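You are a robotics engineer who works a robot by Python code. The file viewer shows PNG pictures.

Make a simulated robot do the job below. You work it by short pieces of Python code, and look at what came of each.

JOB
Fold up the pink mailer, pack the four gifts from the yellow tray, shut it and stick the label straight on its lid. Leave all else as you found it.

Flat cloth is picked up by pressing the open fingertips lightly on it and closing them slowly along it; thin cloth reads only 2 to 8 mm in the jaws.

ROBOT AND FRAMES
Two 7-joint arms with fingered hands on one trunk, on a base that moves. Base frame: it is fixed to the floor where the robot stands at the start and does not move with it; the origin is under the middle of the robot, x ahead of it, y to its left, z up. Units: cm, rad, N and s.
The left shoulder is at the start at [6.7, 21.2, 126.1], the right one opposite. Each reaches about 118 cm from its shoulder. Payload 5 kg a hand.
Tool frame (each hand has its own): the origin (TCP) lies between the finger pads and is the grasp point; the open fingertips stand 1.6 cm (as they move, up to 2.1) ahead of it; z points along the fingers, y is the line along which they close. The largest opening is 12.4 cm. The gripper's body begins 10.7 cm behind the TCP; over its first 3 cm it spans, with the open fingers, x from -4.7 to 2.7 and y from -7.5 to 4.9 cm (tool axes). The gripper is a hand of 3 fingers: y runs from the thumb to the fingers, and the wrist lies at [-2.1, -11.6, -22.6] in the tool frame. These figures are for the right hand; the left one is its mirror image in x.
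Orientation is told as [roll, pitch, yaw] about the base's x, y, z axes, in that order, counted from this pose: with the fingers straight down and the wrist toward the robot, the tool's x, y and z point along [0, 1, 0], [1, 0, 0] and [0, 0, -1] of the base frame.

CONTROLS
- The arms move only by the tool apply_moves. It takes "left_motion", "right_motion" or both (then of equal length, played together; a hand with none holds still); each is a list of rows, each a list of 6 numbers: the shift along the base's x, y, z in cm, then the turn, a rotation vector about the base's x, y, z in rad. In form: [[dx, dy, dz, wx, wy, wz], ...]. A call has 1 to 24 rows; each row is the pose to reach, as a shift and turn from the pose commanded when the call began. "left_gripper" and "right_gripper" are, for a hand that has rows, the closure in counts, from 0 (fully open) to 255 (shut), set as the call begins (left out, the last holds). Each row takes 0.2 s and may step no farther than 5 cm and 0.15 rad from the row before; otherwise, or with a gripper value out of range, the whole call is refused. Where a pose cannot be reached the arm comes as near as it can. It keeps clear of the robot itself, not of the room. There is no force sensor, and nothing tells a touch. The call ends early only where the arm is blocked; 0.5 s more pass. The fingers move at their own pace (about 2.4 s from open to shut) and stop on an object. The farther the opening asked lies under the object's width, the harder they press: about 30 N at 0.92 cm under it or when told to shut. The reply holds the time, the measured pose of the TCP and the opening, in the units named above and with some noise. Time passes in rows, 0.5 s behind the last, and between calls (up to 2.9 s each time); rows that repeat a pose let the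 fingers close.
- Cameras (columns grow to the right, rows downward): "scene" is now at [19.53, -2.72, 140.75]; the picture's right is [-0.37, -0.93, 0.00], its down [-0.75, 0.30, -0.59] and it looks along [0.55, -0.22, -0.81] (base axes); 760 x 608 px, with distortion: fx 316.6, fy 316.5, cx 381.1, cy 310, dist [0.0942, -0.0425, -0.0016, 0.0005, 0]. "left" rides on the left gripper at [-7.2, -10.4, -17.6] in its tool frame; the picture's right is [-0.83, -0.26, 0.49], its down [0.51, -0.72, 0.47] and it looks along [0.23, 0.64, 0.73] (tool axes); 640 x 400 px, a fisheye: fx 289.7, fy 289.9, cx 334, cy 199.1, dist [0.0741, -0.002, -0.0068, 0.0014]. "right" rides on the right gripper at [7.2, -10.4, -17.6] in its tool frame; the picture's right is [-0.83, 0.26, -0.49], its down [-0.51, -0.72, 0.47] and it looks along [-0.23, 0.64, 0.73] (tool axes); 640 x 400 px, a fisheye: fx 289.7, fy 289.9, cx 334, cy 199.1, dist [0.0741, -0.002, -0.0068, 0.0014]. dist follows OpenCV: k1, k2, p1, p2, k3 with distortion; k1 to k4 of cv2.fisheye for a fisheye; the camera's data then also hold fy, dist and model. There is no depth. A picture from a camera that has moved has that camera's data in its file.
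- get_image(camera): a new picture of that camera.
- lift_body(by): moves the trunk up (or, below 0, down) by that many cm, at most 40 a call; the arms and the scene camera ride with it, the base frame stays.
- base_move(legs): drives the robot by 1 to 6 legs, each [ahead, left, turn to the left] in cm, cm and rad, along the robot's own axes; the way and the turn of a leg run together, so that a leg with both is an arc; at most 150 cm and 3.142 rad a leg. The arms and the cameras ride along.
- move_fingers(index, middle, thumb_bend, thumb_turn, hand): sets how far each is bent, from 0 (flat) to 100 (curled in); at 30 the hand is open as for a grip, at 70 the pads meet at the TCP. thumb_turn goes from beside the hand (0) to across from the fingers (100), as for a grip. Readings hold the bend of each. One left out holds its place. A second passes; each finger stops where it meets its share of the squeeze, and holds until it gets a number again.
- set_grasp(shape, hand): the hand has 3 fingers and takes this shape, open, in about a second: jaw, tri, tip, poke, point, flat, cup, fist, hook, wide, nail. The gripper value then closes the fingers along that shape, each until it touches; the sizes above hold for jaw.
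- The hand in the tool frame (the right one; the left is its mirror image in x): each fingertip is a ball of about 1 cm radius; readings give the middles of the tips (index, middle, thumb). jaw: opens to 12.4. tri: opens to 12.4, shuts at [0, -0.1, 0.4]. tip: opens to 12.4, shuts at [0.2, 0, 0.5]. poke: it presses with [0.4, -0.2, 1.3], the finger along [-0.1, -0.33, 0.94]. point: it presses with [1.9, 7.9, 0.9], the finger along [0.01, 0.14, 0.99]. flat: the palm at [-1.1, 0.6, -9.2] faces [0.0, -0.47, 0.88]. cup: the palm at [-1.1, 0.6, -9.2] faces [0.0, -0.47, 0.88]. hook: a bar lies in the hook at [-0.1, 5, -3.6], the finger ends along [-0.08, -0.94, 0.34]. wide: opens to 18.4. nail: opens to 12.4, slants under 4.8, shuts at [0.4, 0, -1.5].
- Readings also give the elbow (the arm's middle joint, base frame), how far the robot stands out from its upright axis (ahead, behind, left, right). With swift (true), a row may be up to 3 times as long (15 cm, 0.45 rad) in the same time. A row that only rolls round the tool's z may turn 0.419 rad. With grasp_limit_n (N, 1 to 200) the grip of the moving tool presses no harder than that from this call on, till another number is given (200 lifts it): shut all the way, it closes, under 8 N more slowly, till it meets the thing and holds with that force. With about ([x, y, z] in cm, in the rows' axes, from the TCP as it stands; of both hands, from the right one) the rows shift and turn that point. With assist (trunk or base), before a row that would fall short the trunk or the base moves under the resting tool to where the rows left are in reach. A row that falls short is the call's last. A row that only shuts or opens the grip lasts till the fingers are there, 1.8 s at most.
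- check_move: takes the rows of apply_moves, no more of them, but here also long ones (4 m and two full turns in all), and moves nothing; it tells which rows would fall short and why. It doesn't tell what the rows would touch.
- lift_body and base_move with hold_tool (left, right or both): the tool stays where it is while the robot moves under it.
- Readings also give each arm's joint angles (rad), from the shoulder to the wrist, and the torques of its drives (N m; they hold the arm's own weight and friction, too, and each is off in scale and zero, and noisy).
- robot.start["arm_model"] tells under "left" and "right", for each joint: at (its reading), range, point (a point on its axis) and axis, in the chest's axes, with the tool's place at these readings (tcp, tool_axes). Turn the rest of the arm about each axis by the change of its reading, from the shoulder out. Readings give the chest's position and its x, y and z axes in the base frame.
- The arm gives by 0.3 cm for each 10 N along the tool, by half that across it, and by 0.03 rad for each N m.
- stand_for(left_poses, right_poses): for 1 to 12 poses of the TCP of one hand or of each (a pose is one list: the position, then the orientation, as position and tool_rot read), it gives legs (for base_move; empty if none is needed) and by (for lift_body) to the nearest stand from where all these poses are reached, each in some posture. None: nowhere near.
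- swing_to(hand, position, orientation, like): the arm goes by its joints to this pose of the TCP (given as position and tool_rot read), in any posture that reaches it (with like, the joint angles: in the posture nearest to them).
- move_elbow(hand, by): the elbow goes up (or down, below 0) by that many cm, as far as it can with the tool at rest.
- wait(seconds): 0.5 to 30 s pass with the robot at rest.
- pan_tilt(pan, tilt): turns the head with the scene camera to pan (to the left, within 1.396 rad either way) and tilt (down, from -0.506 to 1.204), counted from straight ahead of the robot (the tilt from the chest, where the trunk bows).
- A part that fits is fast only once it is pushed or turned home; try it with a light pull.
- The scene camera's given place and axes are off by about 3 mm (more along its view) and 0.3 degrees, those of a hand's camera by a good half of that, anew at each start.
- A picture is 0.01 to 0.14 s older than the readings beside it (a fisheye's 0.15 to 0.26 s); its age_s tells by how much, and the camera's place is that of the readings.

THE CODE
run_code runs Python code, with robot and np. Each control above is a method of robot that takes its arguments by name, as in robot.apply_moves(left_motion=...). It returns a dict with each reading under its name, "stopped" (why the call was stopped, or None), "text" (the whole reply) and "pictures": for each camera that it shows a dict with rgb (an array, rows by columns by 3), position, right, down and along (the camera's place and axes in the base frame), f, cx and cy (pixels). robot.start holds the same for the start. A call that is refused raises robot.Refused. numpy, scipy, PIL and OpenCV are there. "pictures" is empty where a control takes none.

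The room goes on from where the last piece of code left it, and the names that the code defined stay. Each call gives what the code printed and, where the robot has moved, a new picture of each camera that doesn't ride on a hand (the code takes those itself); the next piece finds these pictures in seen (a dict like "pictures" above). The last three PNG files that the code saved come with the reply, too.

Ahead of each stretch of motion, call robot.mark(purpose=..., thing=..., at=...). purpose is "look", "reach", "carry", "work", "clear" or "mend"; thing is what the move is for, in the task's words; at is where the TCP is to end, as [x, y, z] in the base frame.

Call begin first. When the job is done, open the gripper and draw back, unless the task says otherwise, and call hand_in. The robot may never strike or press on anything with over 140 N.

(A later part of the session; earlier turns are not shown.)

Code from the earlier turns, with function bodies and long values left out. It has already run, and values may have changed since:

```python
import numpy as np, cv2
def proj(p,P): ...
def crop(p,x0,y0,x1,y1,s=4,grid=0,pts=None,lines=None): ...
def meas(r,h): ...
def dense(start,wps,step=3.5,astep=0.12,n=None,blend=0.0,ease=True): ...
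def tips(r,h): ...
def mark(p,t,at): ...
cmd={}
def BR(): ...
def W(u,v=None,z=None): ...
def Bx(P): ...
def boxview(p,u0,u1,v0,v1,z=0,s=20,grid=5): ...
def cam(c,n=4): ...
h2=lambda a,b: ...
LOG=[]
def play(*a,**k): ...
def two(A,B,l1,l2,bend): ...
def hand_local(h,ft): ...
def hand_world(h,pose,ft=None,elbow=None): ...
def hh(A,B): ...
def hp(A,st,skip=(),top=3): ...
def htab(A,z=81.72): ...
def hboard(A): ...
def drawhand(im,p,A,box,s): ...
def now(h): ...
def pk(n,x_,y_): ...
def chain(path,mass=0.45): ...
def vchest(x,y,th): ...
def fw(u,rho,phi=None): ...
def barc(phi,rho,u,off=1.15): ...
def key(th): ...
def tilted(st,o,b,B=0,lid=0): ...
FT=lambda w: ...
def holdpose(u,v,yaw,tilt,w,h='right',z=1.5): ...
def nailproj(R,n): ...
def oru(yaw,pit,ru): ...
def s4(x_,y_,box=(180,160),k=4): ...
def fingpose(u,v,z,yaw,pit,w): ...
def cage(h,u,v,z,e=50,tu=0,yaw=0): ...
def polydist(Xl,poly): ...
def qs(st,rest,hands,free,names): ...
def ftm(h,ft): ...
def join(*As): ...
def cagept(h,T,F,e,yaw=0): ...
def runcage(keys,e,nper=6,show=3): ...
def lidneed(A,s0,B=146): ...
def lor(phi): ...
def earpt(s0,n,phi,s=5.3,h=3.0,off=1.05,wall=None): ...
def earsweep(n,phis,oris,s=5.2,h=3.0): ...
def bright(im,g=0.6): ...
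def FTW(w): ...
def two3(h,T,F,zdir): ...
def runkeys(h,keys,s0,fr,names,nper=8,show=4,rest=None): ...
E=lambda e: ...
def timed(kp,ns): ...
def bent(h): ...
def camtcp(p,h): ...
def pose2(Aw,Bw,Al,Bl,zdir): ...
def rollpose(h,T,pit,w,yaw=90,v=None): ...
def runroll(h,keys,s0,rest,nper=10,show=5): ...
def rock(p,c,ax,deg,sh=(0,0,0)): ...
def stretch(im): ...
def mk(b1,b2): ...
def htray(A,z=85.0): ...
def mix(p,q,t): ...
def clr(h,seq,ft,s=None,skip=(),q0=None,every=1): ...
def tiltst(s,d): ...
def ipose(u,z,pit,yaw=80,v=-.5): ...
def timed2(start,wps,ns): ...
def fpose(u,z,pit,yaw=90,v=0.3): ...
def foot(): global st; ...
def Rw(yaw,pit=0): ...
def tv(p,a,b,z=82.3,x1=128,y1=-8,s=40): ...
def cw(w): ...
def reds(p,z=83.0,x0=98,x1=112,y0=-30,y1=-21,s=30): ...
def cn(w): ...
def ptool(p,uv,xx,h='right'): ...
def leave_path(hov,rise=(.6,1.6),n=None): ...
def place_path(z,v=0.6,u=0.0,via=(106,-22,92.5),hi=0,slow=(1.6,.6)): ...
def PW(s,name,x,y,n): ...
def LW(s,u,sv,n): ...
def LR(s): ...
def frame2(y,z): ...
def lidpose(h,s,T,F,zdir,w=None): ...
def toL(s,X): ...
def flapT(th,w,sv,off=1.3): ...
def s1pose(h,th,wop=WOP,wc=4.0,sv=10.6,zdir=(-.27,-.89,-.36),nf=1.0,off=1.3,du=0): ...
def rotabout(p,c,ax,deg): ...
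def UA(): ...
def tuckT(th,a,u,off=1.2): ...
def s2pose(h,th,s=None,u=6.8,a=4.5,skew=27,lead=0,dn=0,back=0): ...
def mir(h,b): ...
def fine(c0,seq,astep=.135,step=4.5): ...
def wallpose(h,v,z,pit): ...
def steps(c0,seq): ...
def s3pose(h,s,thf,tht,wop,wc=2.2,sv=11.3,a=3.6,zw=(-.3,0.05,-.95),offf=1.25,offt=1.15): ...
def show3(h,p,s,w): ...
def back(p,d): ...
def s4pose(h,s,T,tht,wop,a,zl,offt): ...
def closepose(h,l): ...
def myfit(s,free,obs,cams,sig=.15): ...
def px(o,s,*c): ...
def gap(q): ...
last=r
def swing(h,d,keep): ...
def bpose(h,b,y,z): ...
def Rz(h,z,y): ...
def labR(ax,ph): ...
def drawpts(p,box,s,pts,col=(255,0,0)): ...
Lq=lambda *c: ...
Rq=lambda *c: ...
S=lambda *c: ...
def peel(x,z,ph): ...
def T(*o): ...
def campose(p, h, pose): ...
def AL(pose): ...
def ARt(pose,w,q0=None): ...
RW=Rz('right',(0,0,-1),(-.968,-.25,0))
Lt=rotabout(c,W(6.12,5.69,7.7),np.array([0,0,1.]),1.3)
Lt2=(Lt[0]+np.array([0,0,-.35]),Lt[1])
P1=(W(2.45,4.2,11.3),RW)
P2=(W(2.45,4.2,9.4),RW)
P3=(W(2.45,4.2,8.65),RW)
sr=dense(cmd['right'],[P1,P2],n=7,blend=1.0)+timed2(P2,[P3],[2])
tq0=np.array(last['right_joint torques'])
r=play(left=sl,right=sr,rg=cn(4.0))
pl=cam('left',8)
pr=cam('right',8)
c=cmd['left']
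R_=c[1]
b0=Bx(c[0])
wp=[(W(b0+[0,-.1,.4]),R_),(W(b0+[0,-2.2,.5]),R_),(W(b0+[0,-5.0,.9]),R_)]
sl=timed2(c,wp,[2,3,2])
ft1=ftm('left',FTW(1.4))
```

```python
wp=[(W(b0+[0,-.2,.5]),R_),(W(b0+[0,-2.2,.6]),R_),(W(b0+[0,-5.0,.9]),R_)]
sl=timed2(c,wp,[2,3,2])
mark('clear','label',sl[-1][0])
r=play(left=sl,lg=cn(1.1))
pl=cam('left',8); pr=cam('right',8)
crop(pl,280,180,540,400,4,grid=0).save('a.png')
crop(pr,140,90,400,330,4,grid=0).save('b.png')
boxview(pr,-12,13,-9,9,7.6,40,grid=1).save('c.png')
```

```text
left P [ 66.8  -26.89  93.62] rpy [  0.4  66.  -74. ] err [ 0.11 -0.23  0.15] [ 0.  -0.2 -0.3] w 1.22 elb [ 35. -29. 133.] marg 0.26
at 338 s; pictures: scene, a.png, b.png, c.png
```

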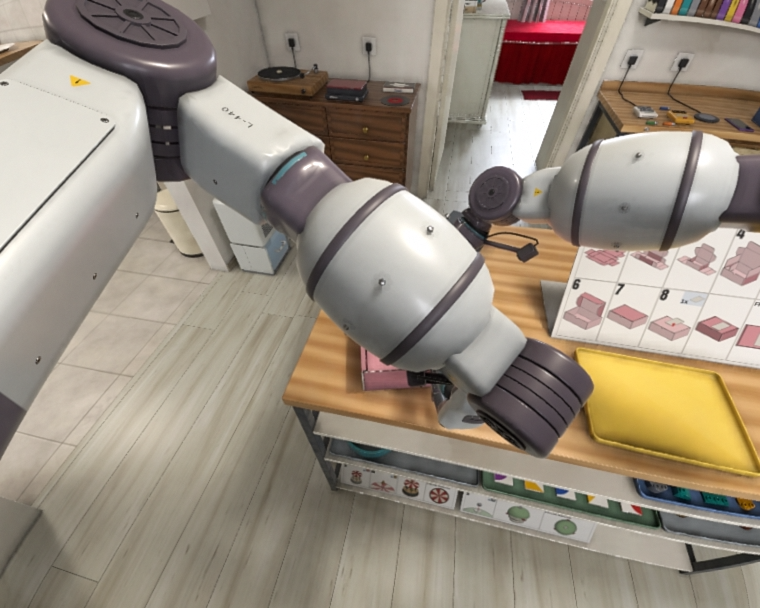

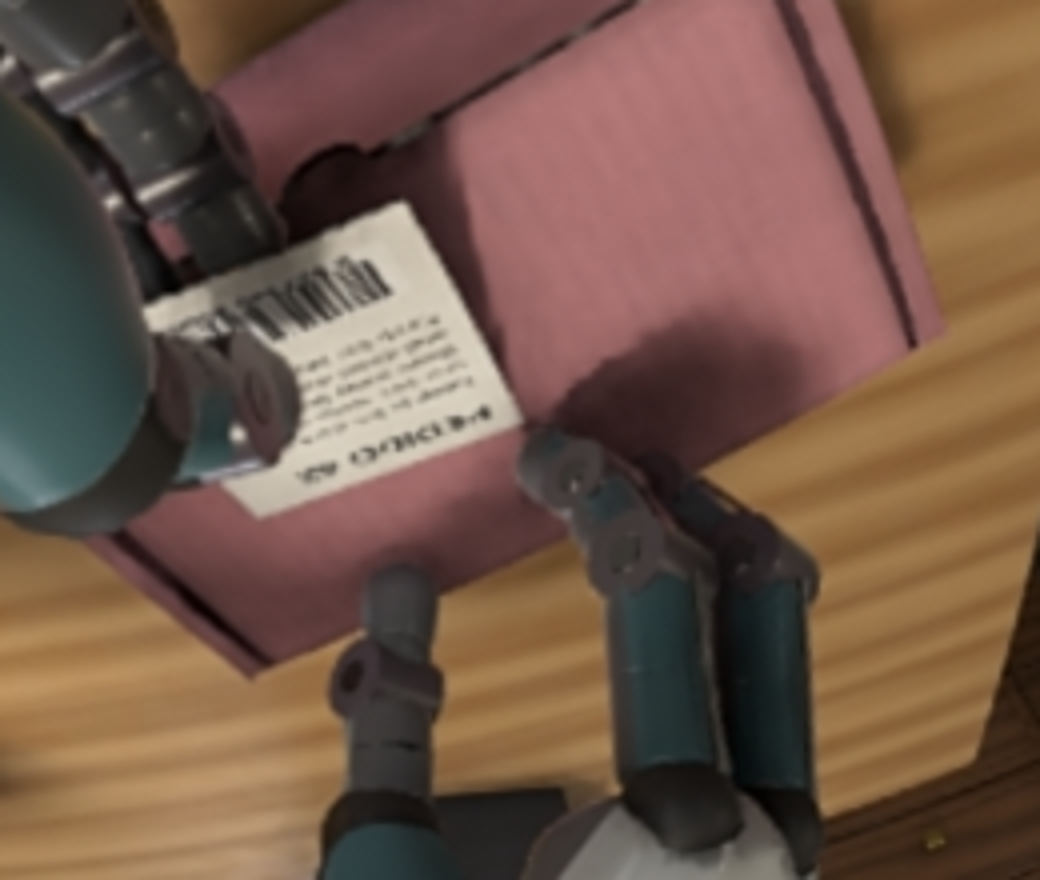

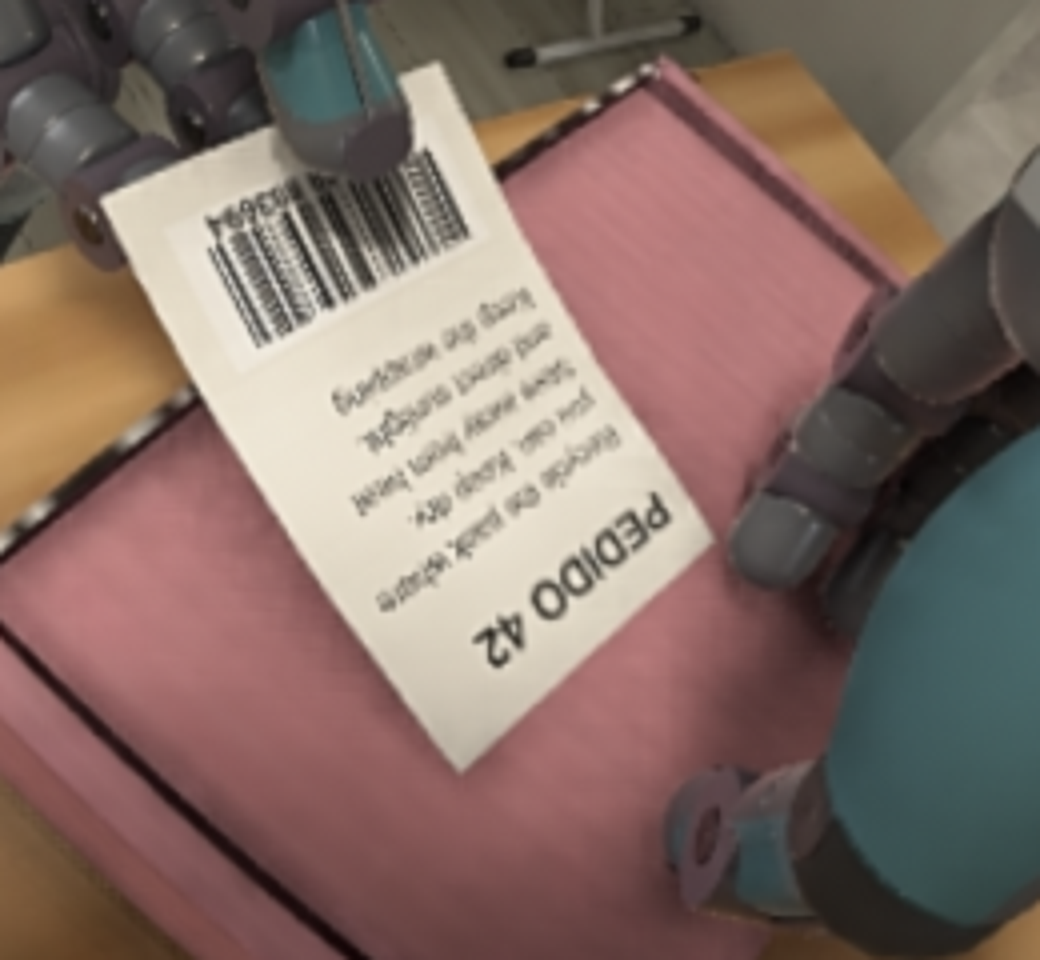

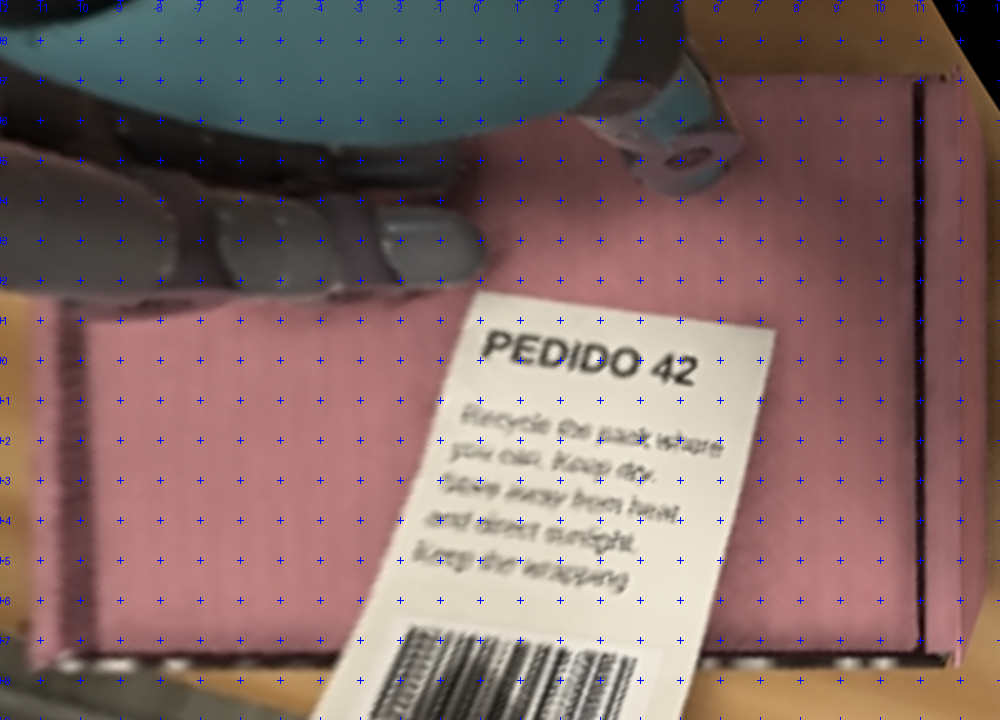

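```python
for L_ in LOG[-3:]:
    print(L_['time'],'L',Bx(np.array(L_['left_position'])).round(2),L_['left_gripper_width'],L_['left_bend'],'R',Bx(np.array(L_['right_position'])).round(2),L_['right_gripper_width'],L_['right_bend'])
    print('   ',np.round(L_['left_joint torques'],2),np.round(L_['right_joint torques'],2))
print(Bx(np.array(tips(last,'left'))).round(2))
crop(pr,140,80,280,190,8,grid=10).save('a.png')
crop(pl,300,215,430,320,8,grid=10).save('b.png')
crop(pr,230,200,340,300,8,grid=10).save('c.png')
```

```text
333.8 L [ 2.13 -4.09 11.03] 0.01 [71.0, 71.0, 70.0, 100.0] R [10.31  7.84 11.33] 0.75 [68.0, 68.0, 68.0, 100.0]
    [39.48  1.69 17.82  0.47 -0.2   0.59 -0.21] [50.81 -0.75 14.25 -0.53  0.67 -0.08 -0.08]
335.9 L [ 2.32 -4.42 10.7 ] 0.01 [71.0, 71.0, 70.0, 100.0] R [2.31 4.26 9.15] 3.86 [58.0, 58.0, 58.0, 100.0]
    [40.46  2.67 17.64  1.28 -0.4   0.56 -0.41] [42.47 -0.91  9.42  0.08  0.   -0.03 -0.28]
337.8 L [ 2.4  -9.29 11.7 ] 1.22 [67.0, 67.0, 66.0, 100.0] R [2.23 4.02 9.26] 4.0 [57.0, 57.0, 57.0, 100.0]
    [38.24  3.02 15.65  0.97 -0.27  0.78 -0.35] [45.16 -0.05 10.98 -0.88 -0.21 -0.29 -0.34]
[[ 1.49 -9.39 10.19]
 [ 3.92 -9.46 10.21]
 [ 2.34 -8.27 13.09]]
at 338 s; pictures: a.png, b.png, c.png
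```

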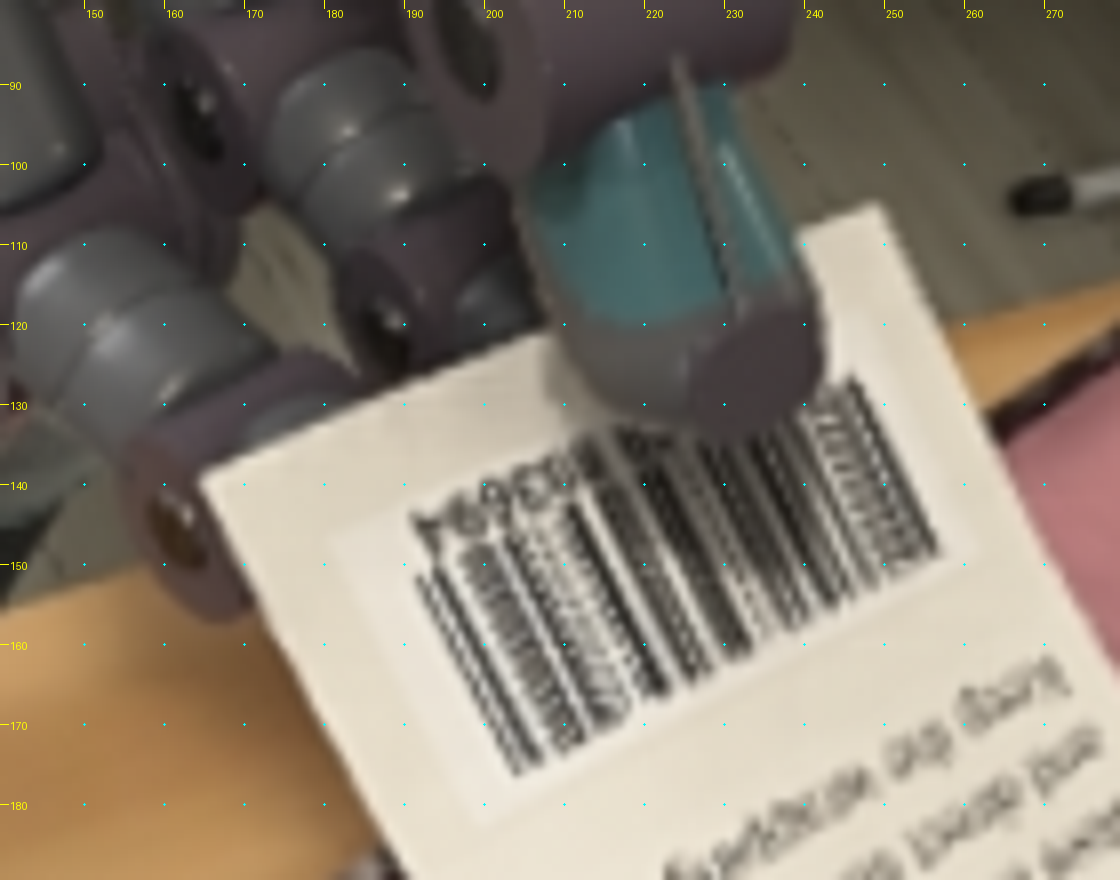

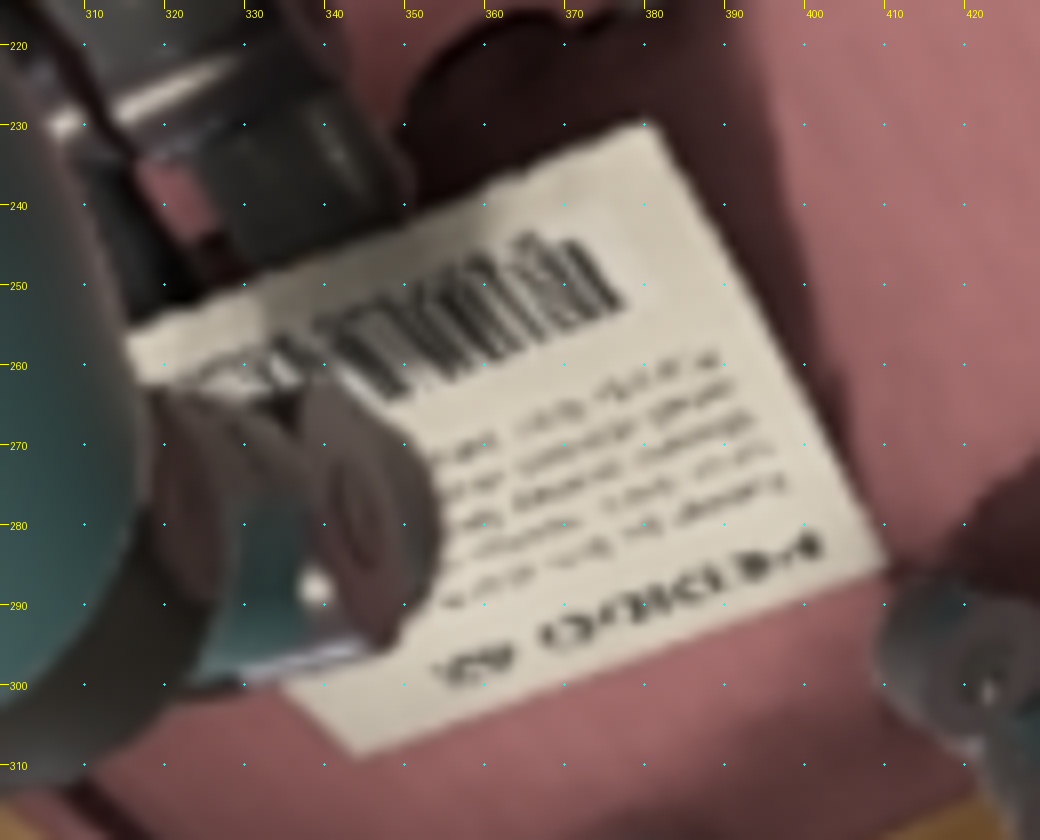

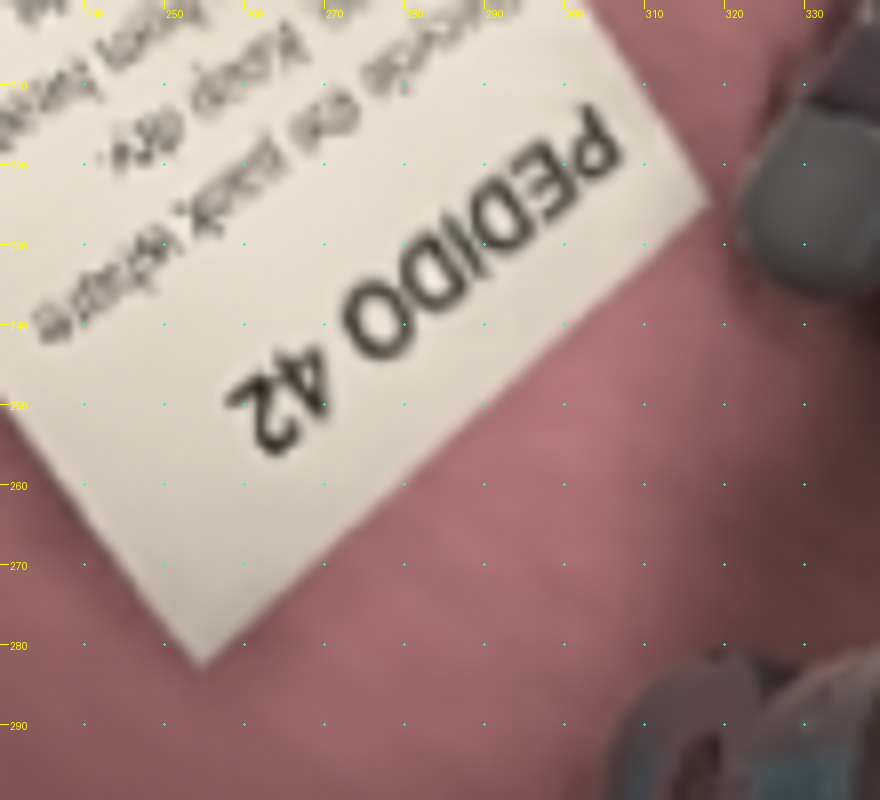

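```python
FLc=T((pl,(381,229.3)),(pr,(249,104.7))); farL=T((pl,(410.6,285)),(pr,(318.6,224.7))); farR=T((pl,(344.3,309.3)),(pr,(254.6,283.3)))
print(FLc,farL,farR,sep='\n')
a,b,c_=FLc[0],farL[0],farR[0]
print('len',np.linalg.norm(a-b),'wid',np.linalg.norm(b-c_),'yaw far',np.degrees(np.arctan2(c_[1]-b[1],c_[0]-b[0])),'yaw side',np.degrees(np.arctan2(-(b[0]-a[0]),b[1]-a[1])))
FRc=a+c_-b; print('FR',FRc,proj(pr,W(FRc)))
n_=np.cross(c_-b,b-a); n_/=np.linalg.norm(n_); ex_=(c_-b)/np.linalg.norm(c_-b); ey_=np.cross(n_,ex_)
for t in Bx(np.array(tips(last,'left'))): print('tip rel. front-left corner: across',((t-a)@ex_).round(2),'along',((t-a)@ey_).round(2),'normal',((t-a)@n_).round(2))
print('lid BL',T((pl,(508,266.5)),(pr,(359,161))) )
for L_ in LOG[-4:]: print(L_['chest position'],L_['trunk travel left (down, up)'])
```

```text
(array([-1.57, -8.81, 11.27]), [array([-1.6, -0.5]), array([ 1.6, -0.1])])
(array([-0.11,  1.82,  7.72]), [array([-0.9, -0.4]), array([ 1.2, -0.2])])
(array([7.43, 0.79, 7.74]), [array([-0.3, -0.1]), array([ 0.6, -0.1])])
len 11.301814013688245 wid 7.610052562236347 yaw far -7.778729557146478 yaw side -7.820480093282362
FR [ 5.97 -9.84 11.29] [164.96 139.01]
tip rel. front-left corner: across 3.11 along 0.19 normal -1.08
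tip rel. front-left corner: across 5.53 along 0.43 normal -0.98
tip rel. front-left corner: across 3.8 along 0.44 normal 2.05
lid BL (array([-8.66,  1.49, 10.38]), [array([-14.1,  -7. ]), array([14.1, -5.6])])
[65.54, -73.19, 126.71] [-45.3, 11.1]
[65.44, -73.3, 127.13] [-45.3, 11.1]
[65.52, -73.34, 127.17] [-45.3, 11.1]
[65.45, -73.28, 126.69] [-45.3, 11.1]
at 338 s; pictures: none, as the robot has not moved
```

```python
c=cmd['left']
Lt=(c[0]+BR()@(ey_*1.2),c[1])
sl=timed2(c,[Lt],[3])
clr('left',sl[-1:],ftm('left',FTW(1.2)))
mark('mend','label',Lt[0])
r=play(left=sl)
pl=cam('left',8); pr=cam('right',8)
crop(pr,140,80,350,300,5,grid=10).save('a.png')
crop(pl,300,215,430,320,8,grid=10).save('b.png')
print(Bx(np.array(tips(last,'left'))).round(2),Bx(np.array(tips(last,'right'))).round(2),last['chest position'])
```

```text
0 [ 2.5 -7.9 11.2] ik 0.0 m 0.29 3 [(1.3, 'index', 'F'), (1.3, 'middle', 'F')] tab (8.1, 'index') tray (23.9, 'palm') brd (30.0, 'middle')
left P [ 66.51 -25.77  93.12] rpy [  0.3  66.  -74. ] err [-0.03 -0.24  0.03] [ 0.  -0.1 -0.3] w 1.15 elb [ 35. -29. 132.] marg 0.28
[[ 1.52 -8.23  9.69]
 [ 4.09 -8.25  9.63]
 [ 2.36 -7.12 12.59]] [[-0.4   2.32  8.79]
 [-1.13  4.89  8.75]
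 [ 5.22  4.75  8.96]] [65.46, -73.35, 126.96]
at 339 s; pictures: scene, a.png, b.png
```

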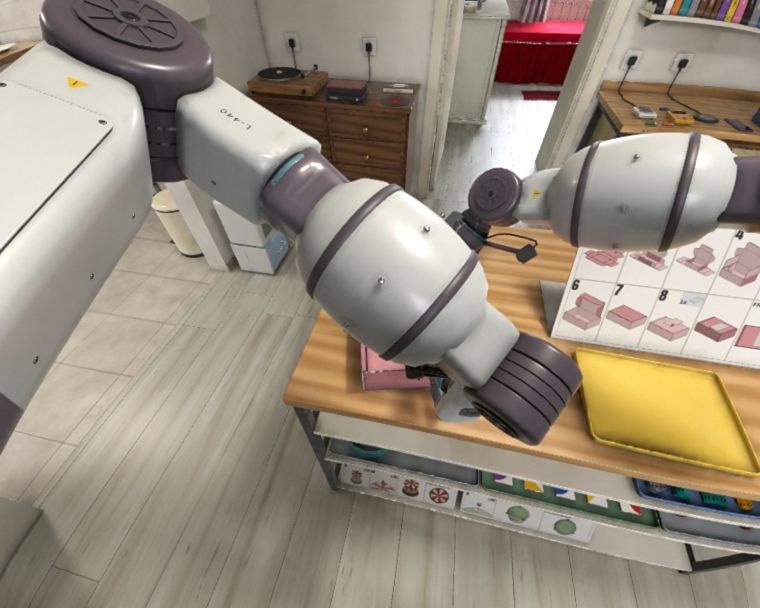

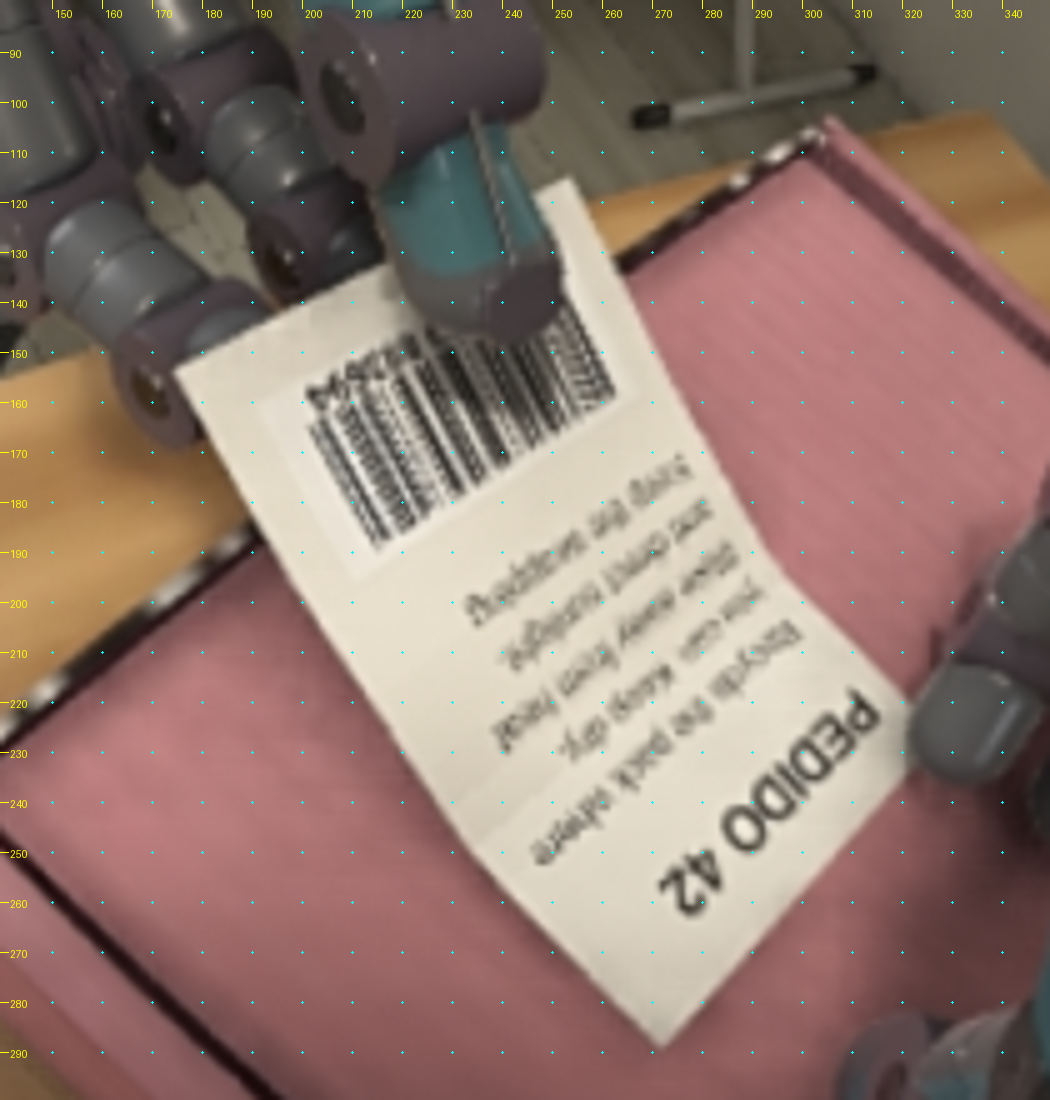

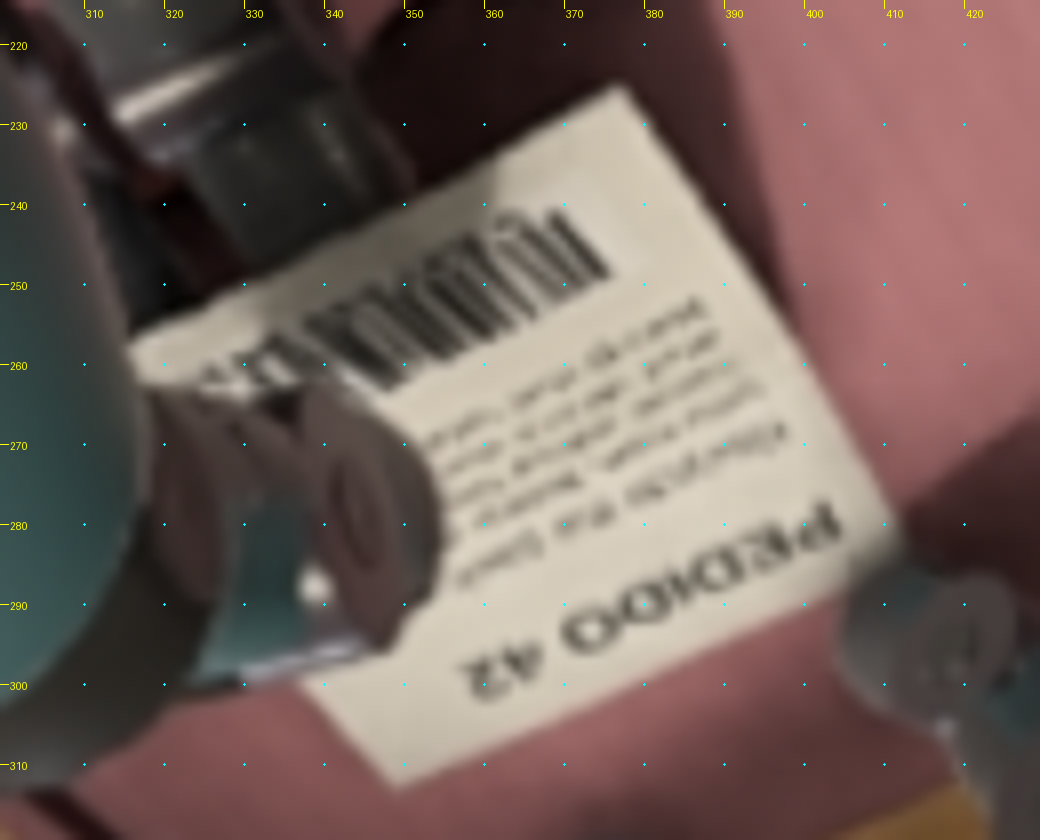

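```python
FLc=T((pl,(376.8,224.7)),(pr,(253.5,115))); farR=T((pl,(349,313.5)),(pr,(271.8,289.2)))
print(FLc,farR,sep='\n')
print('kinkL',T((pl,(398,254)),(pr,(296,194))))
boxview(pr,-12,13,-11,9,7.7,40,grid=1).save('a.png')
boxview(pl,-12,13,-11,9,7.7,40,grid=1).save('b.png')
```

```text
(array([-1.53, -8.18, 10.68]), [array([-0.1, -0. ]), array([0.1, 0. ])])
(array([7.02, 1.91, 7.98]), [array([-0.1, -0.1]), array([ 0.2, -0. ])])
kinkL (array([-1.02, -1.55,  7.26]), [array([1.9, 0.8]), array([-2.3,  0.3])])
at 339 s; pictures: a.png, b.png
```

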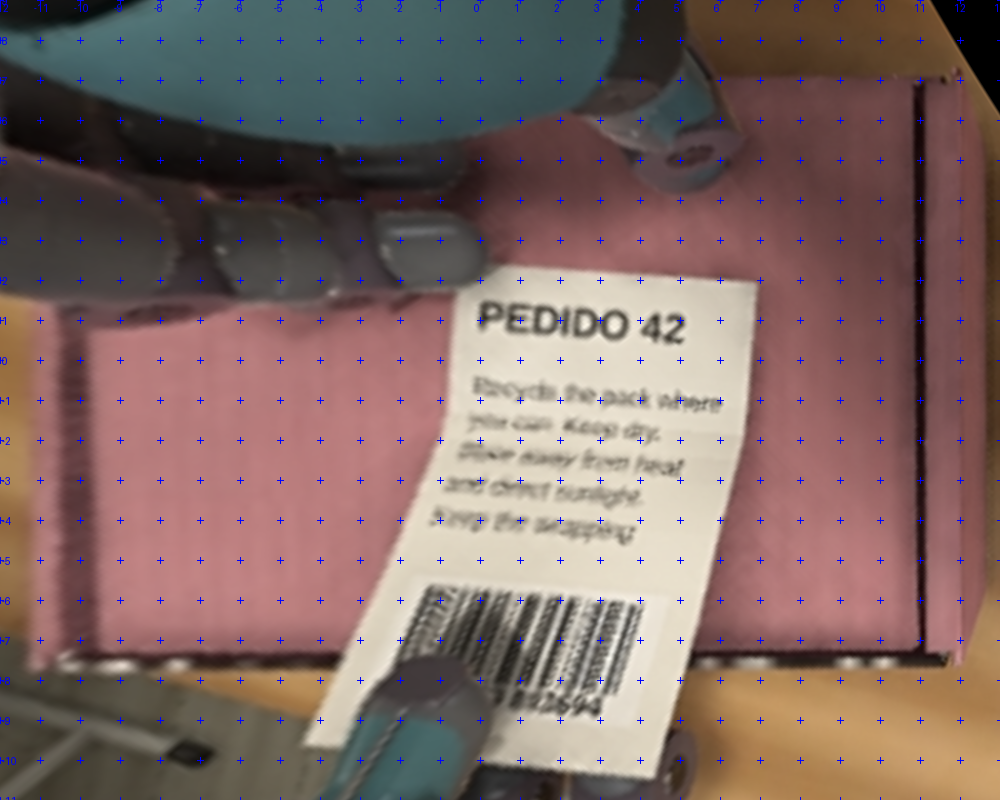

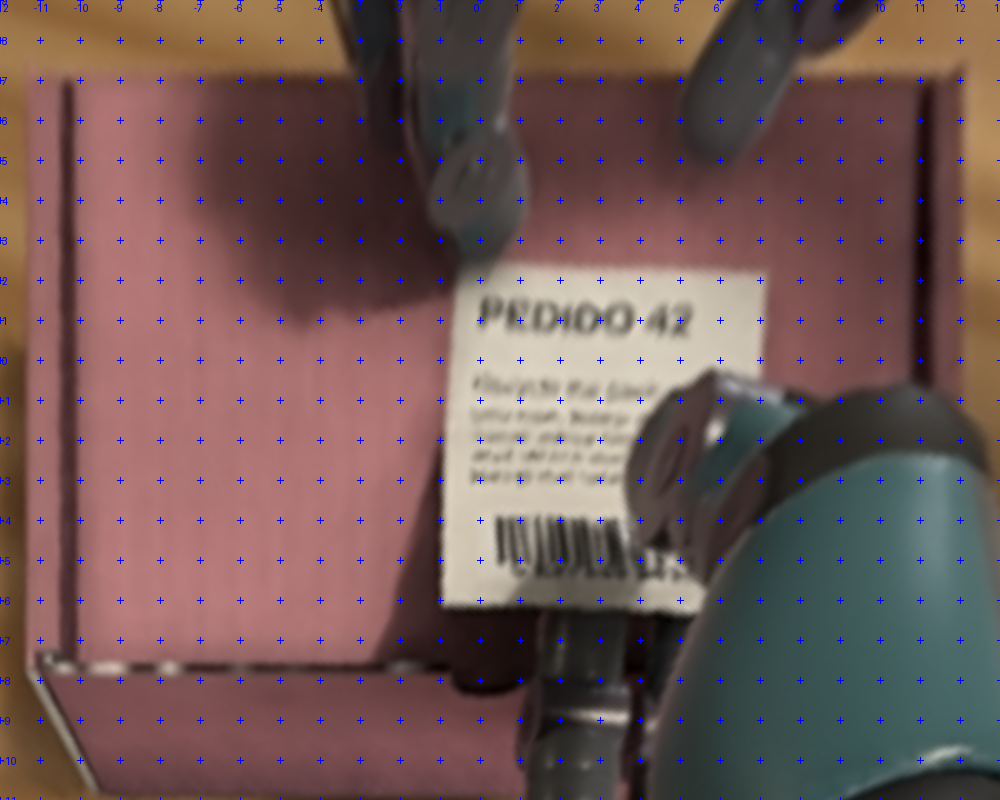

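```python
c=cmd['left']
Rt=(W(5,7.3,11.8),RW)
sr=dense(cmd['right'],[(W(2.45,4.4,10.6),RW),Rt],n=5,blend=1.0)
sl=[c]*5
mark('mend','label',c[0])
r=play(left=sl,right=sr,lg=255,rg=cn(3.2),grasp_limit_n=8)
pl=cam('left',8); pr=cam('right',8)
crop(pr,120,50,350,300,4,grid=10).save('a.png')
crop(pl,300,215,430,320,8,grid=10).save('b.png')
print(Bx(np.array(tips(last,'left'))).round(2),last['left_bend'],last['chest position'])
```

```text
left P [ 66.48 -25.59  93.14] rpy [  0.3  65.9 -73.9] err [-0.06 -0.06  0.05] [-0.  -0.1 -0.1] w 0.06 elb [ 35. -29. 132.] marg 0.28
right P [ 64.78 -10.52  93.93] rpy [   0.1    0.  -149.9] err [-0.04 -0.3   0.21] [-0.  -0.  -0.1] w 3.18 elb [110. -26. 128.] marg 0.68
[[ 1.5  -7.98 10.16]
 [ 3.91 -7.87 10.45]
 [ 2.48 -7.3  11.83]] [70.0, 71.0, 71.0, 100.0] [65.59, -73.27, 126.93]
at 340 s; pictures: scene, a.png, b.png
```

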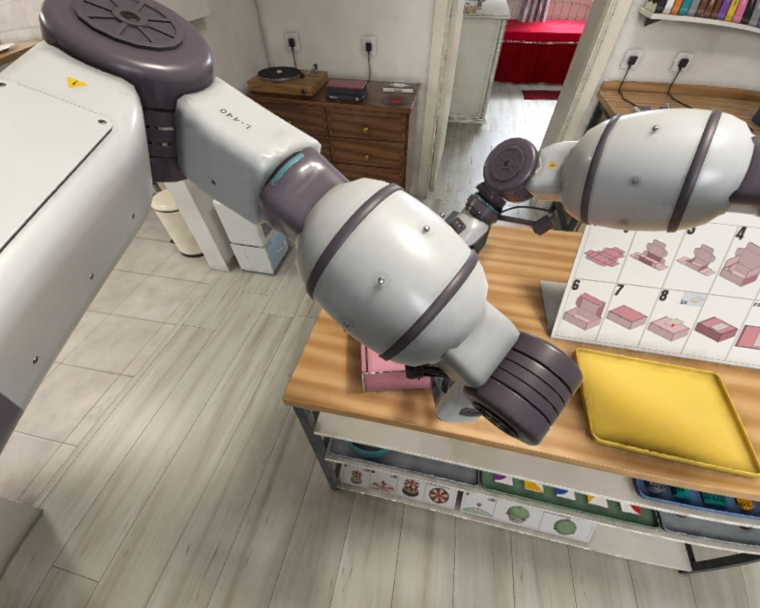

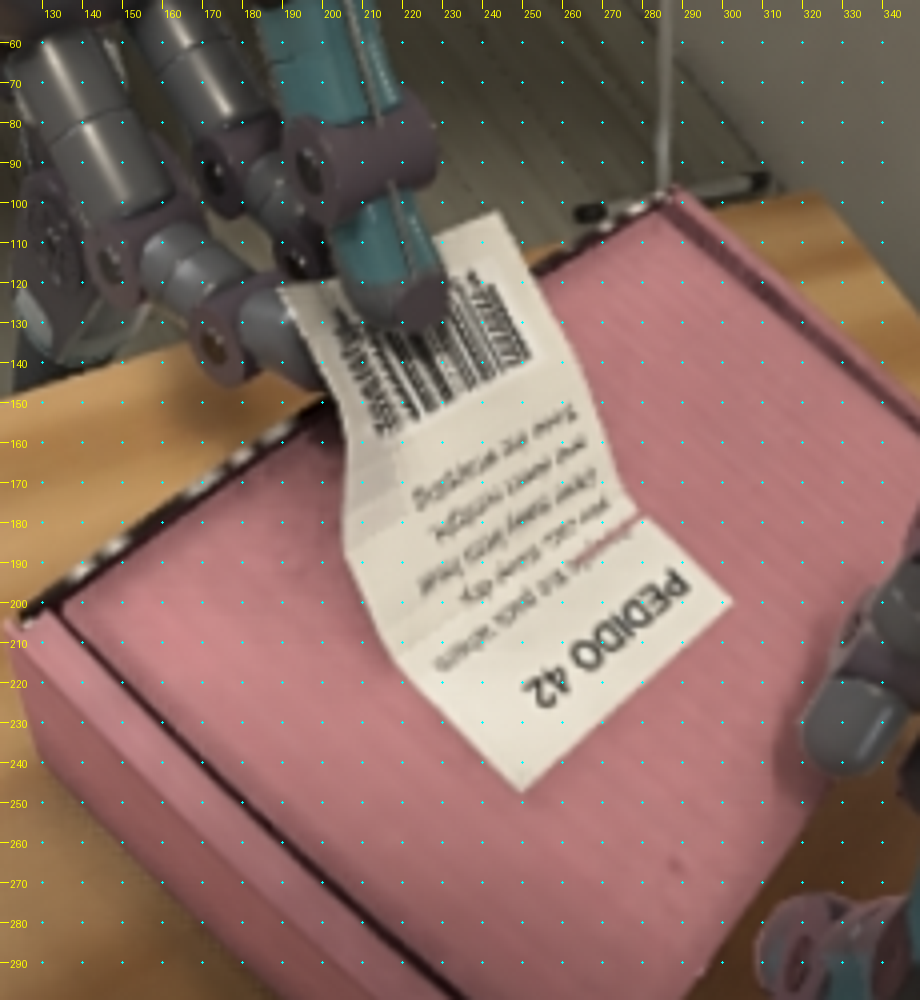

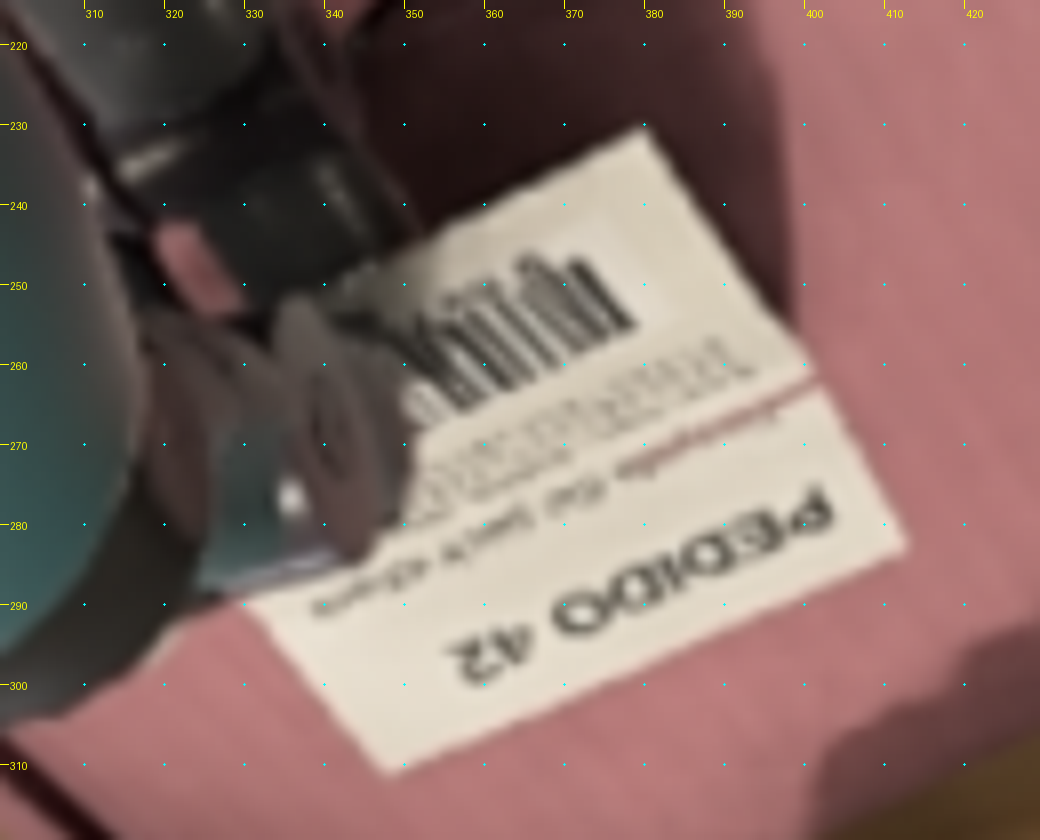

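```python
c=cmd['left']
Lt=(W(2.5,-7.2,14.4),c[1])
sl=timed2(c,[(W(2.5,-7.5,12.6),c[1]),Lt],[3,4])
mark('mend','label',Lt[0])
r=play(left=sl)
pl=cam('left',8); pr=cam('right',8)
crop(pr,120,20,350,300,4,grid=10).save('a.png')
crop(pl,300,200,450,320,7,grid=10).save('b.png')
print(Bx(np.array(tips(last,'left'))).round(2),last['left_bend'],last['chest position'])
```

```text
left P [ 66.35 -25.04  96.33] rpy [  0.3  65.9 -74. ] err [ 0.02 -0.18  0.01] [-0.1 -0.1 -0.3] w 0.1 elb [ 34. -29. 135.] marg 0.28
[[ 1.59 -7.37 13.55]
 [ 4.12 -7.32 13.64]
 [ 2.5  -6.74 15.02]] [71.0, 71.0, 71.0, 100.0] [65.58, -73.28, 126.94]
at 342 s; pictures: scene, a.png, b.png
```

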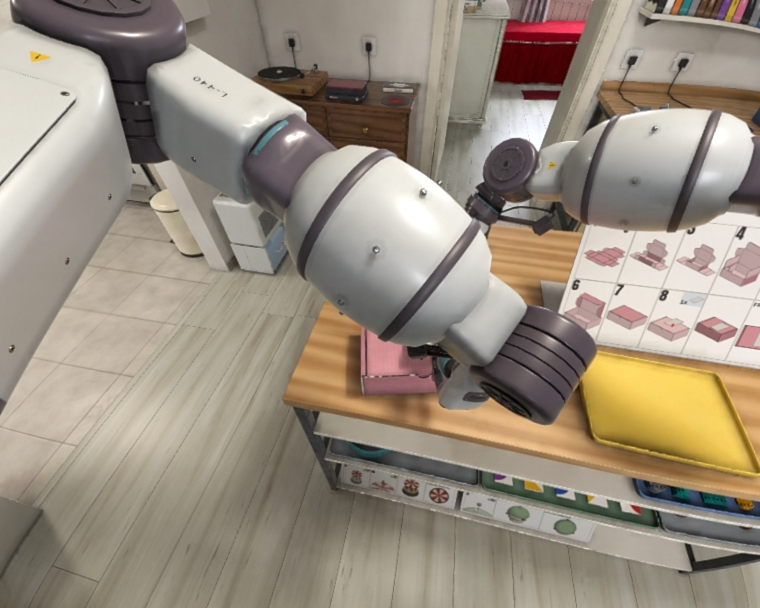

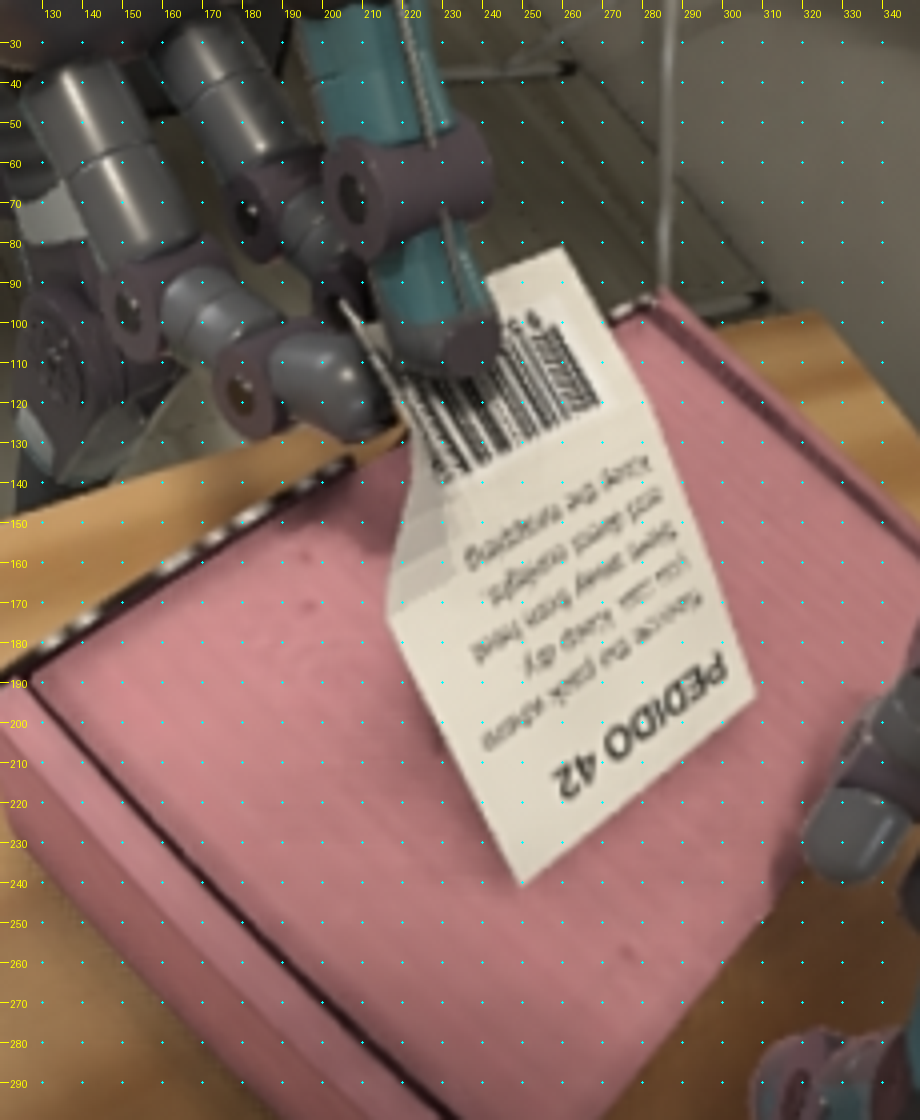

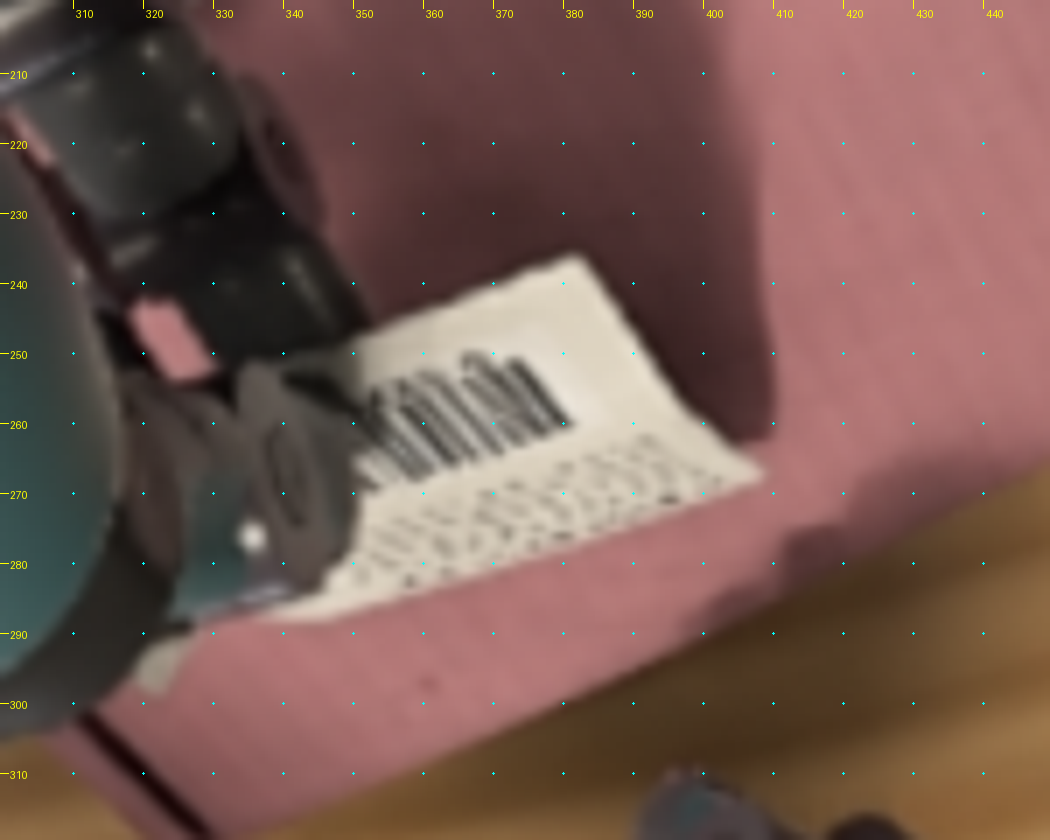

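```python
ps=cam('scene',8)
boxview(pr,-13,14,-11,9,7.6,40,grid=1).save('a.png')
boxview(pl,-13,14,-11,9,7.6,40,grid=1).save('b.png')
boxview(ps,-13,14,-11,9,7.6,40,grid=1).save('c.png')
print('FL',T((pl,(382,235.3)),(pr,(260,81))))
print('farL',T((pl,(409.3,267.3)),(pr,(308.4,193))))
print('farR',T((pl,(346,288.5)),(pr,(249.6,240.7))))
```

```text
FL (array([-1.4 , -6.96, 14.56]), [array([-0.9, -0.3]), array([ 0.8, -0.1])])
farL (array([-0.66,  2.53,  8.91]), [array([-1.1, -0.5]), array([ 1.3, -0.2])])
farR (array([6.74, 1.61, 8.31]), [array([-1.2, -0.4]), array([ 1.7, -0.2])])
at 342 s; pictures: a.png, b.png, c.png
```

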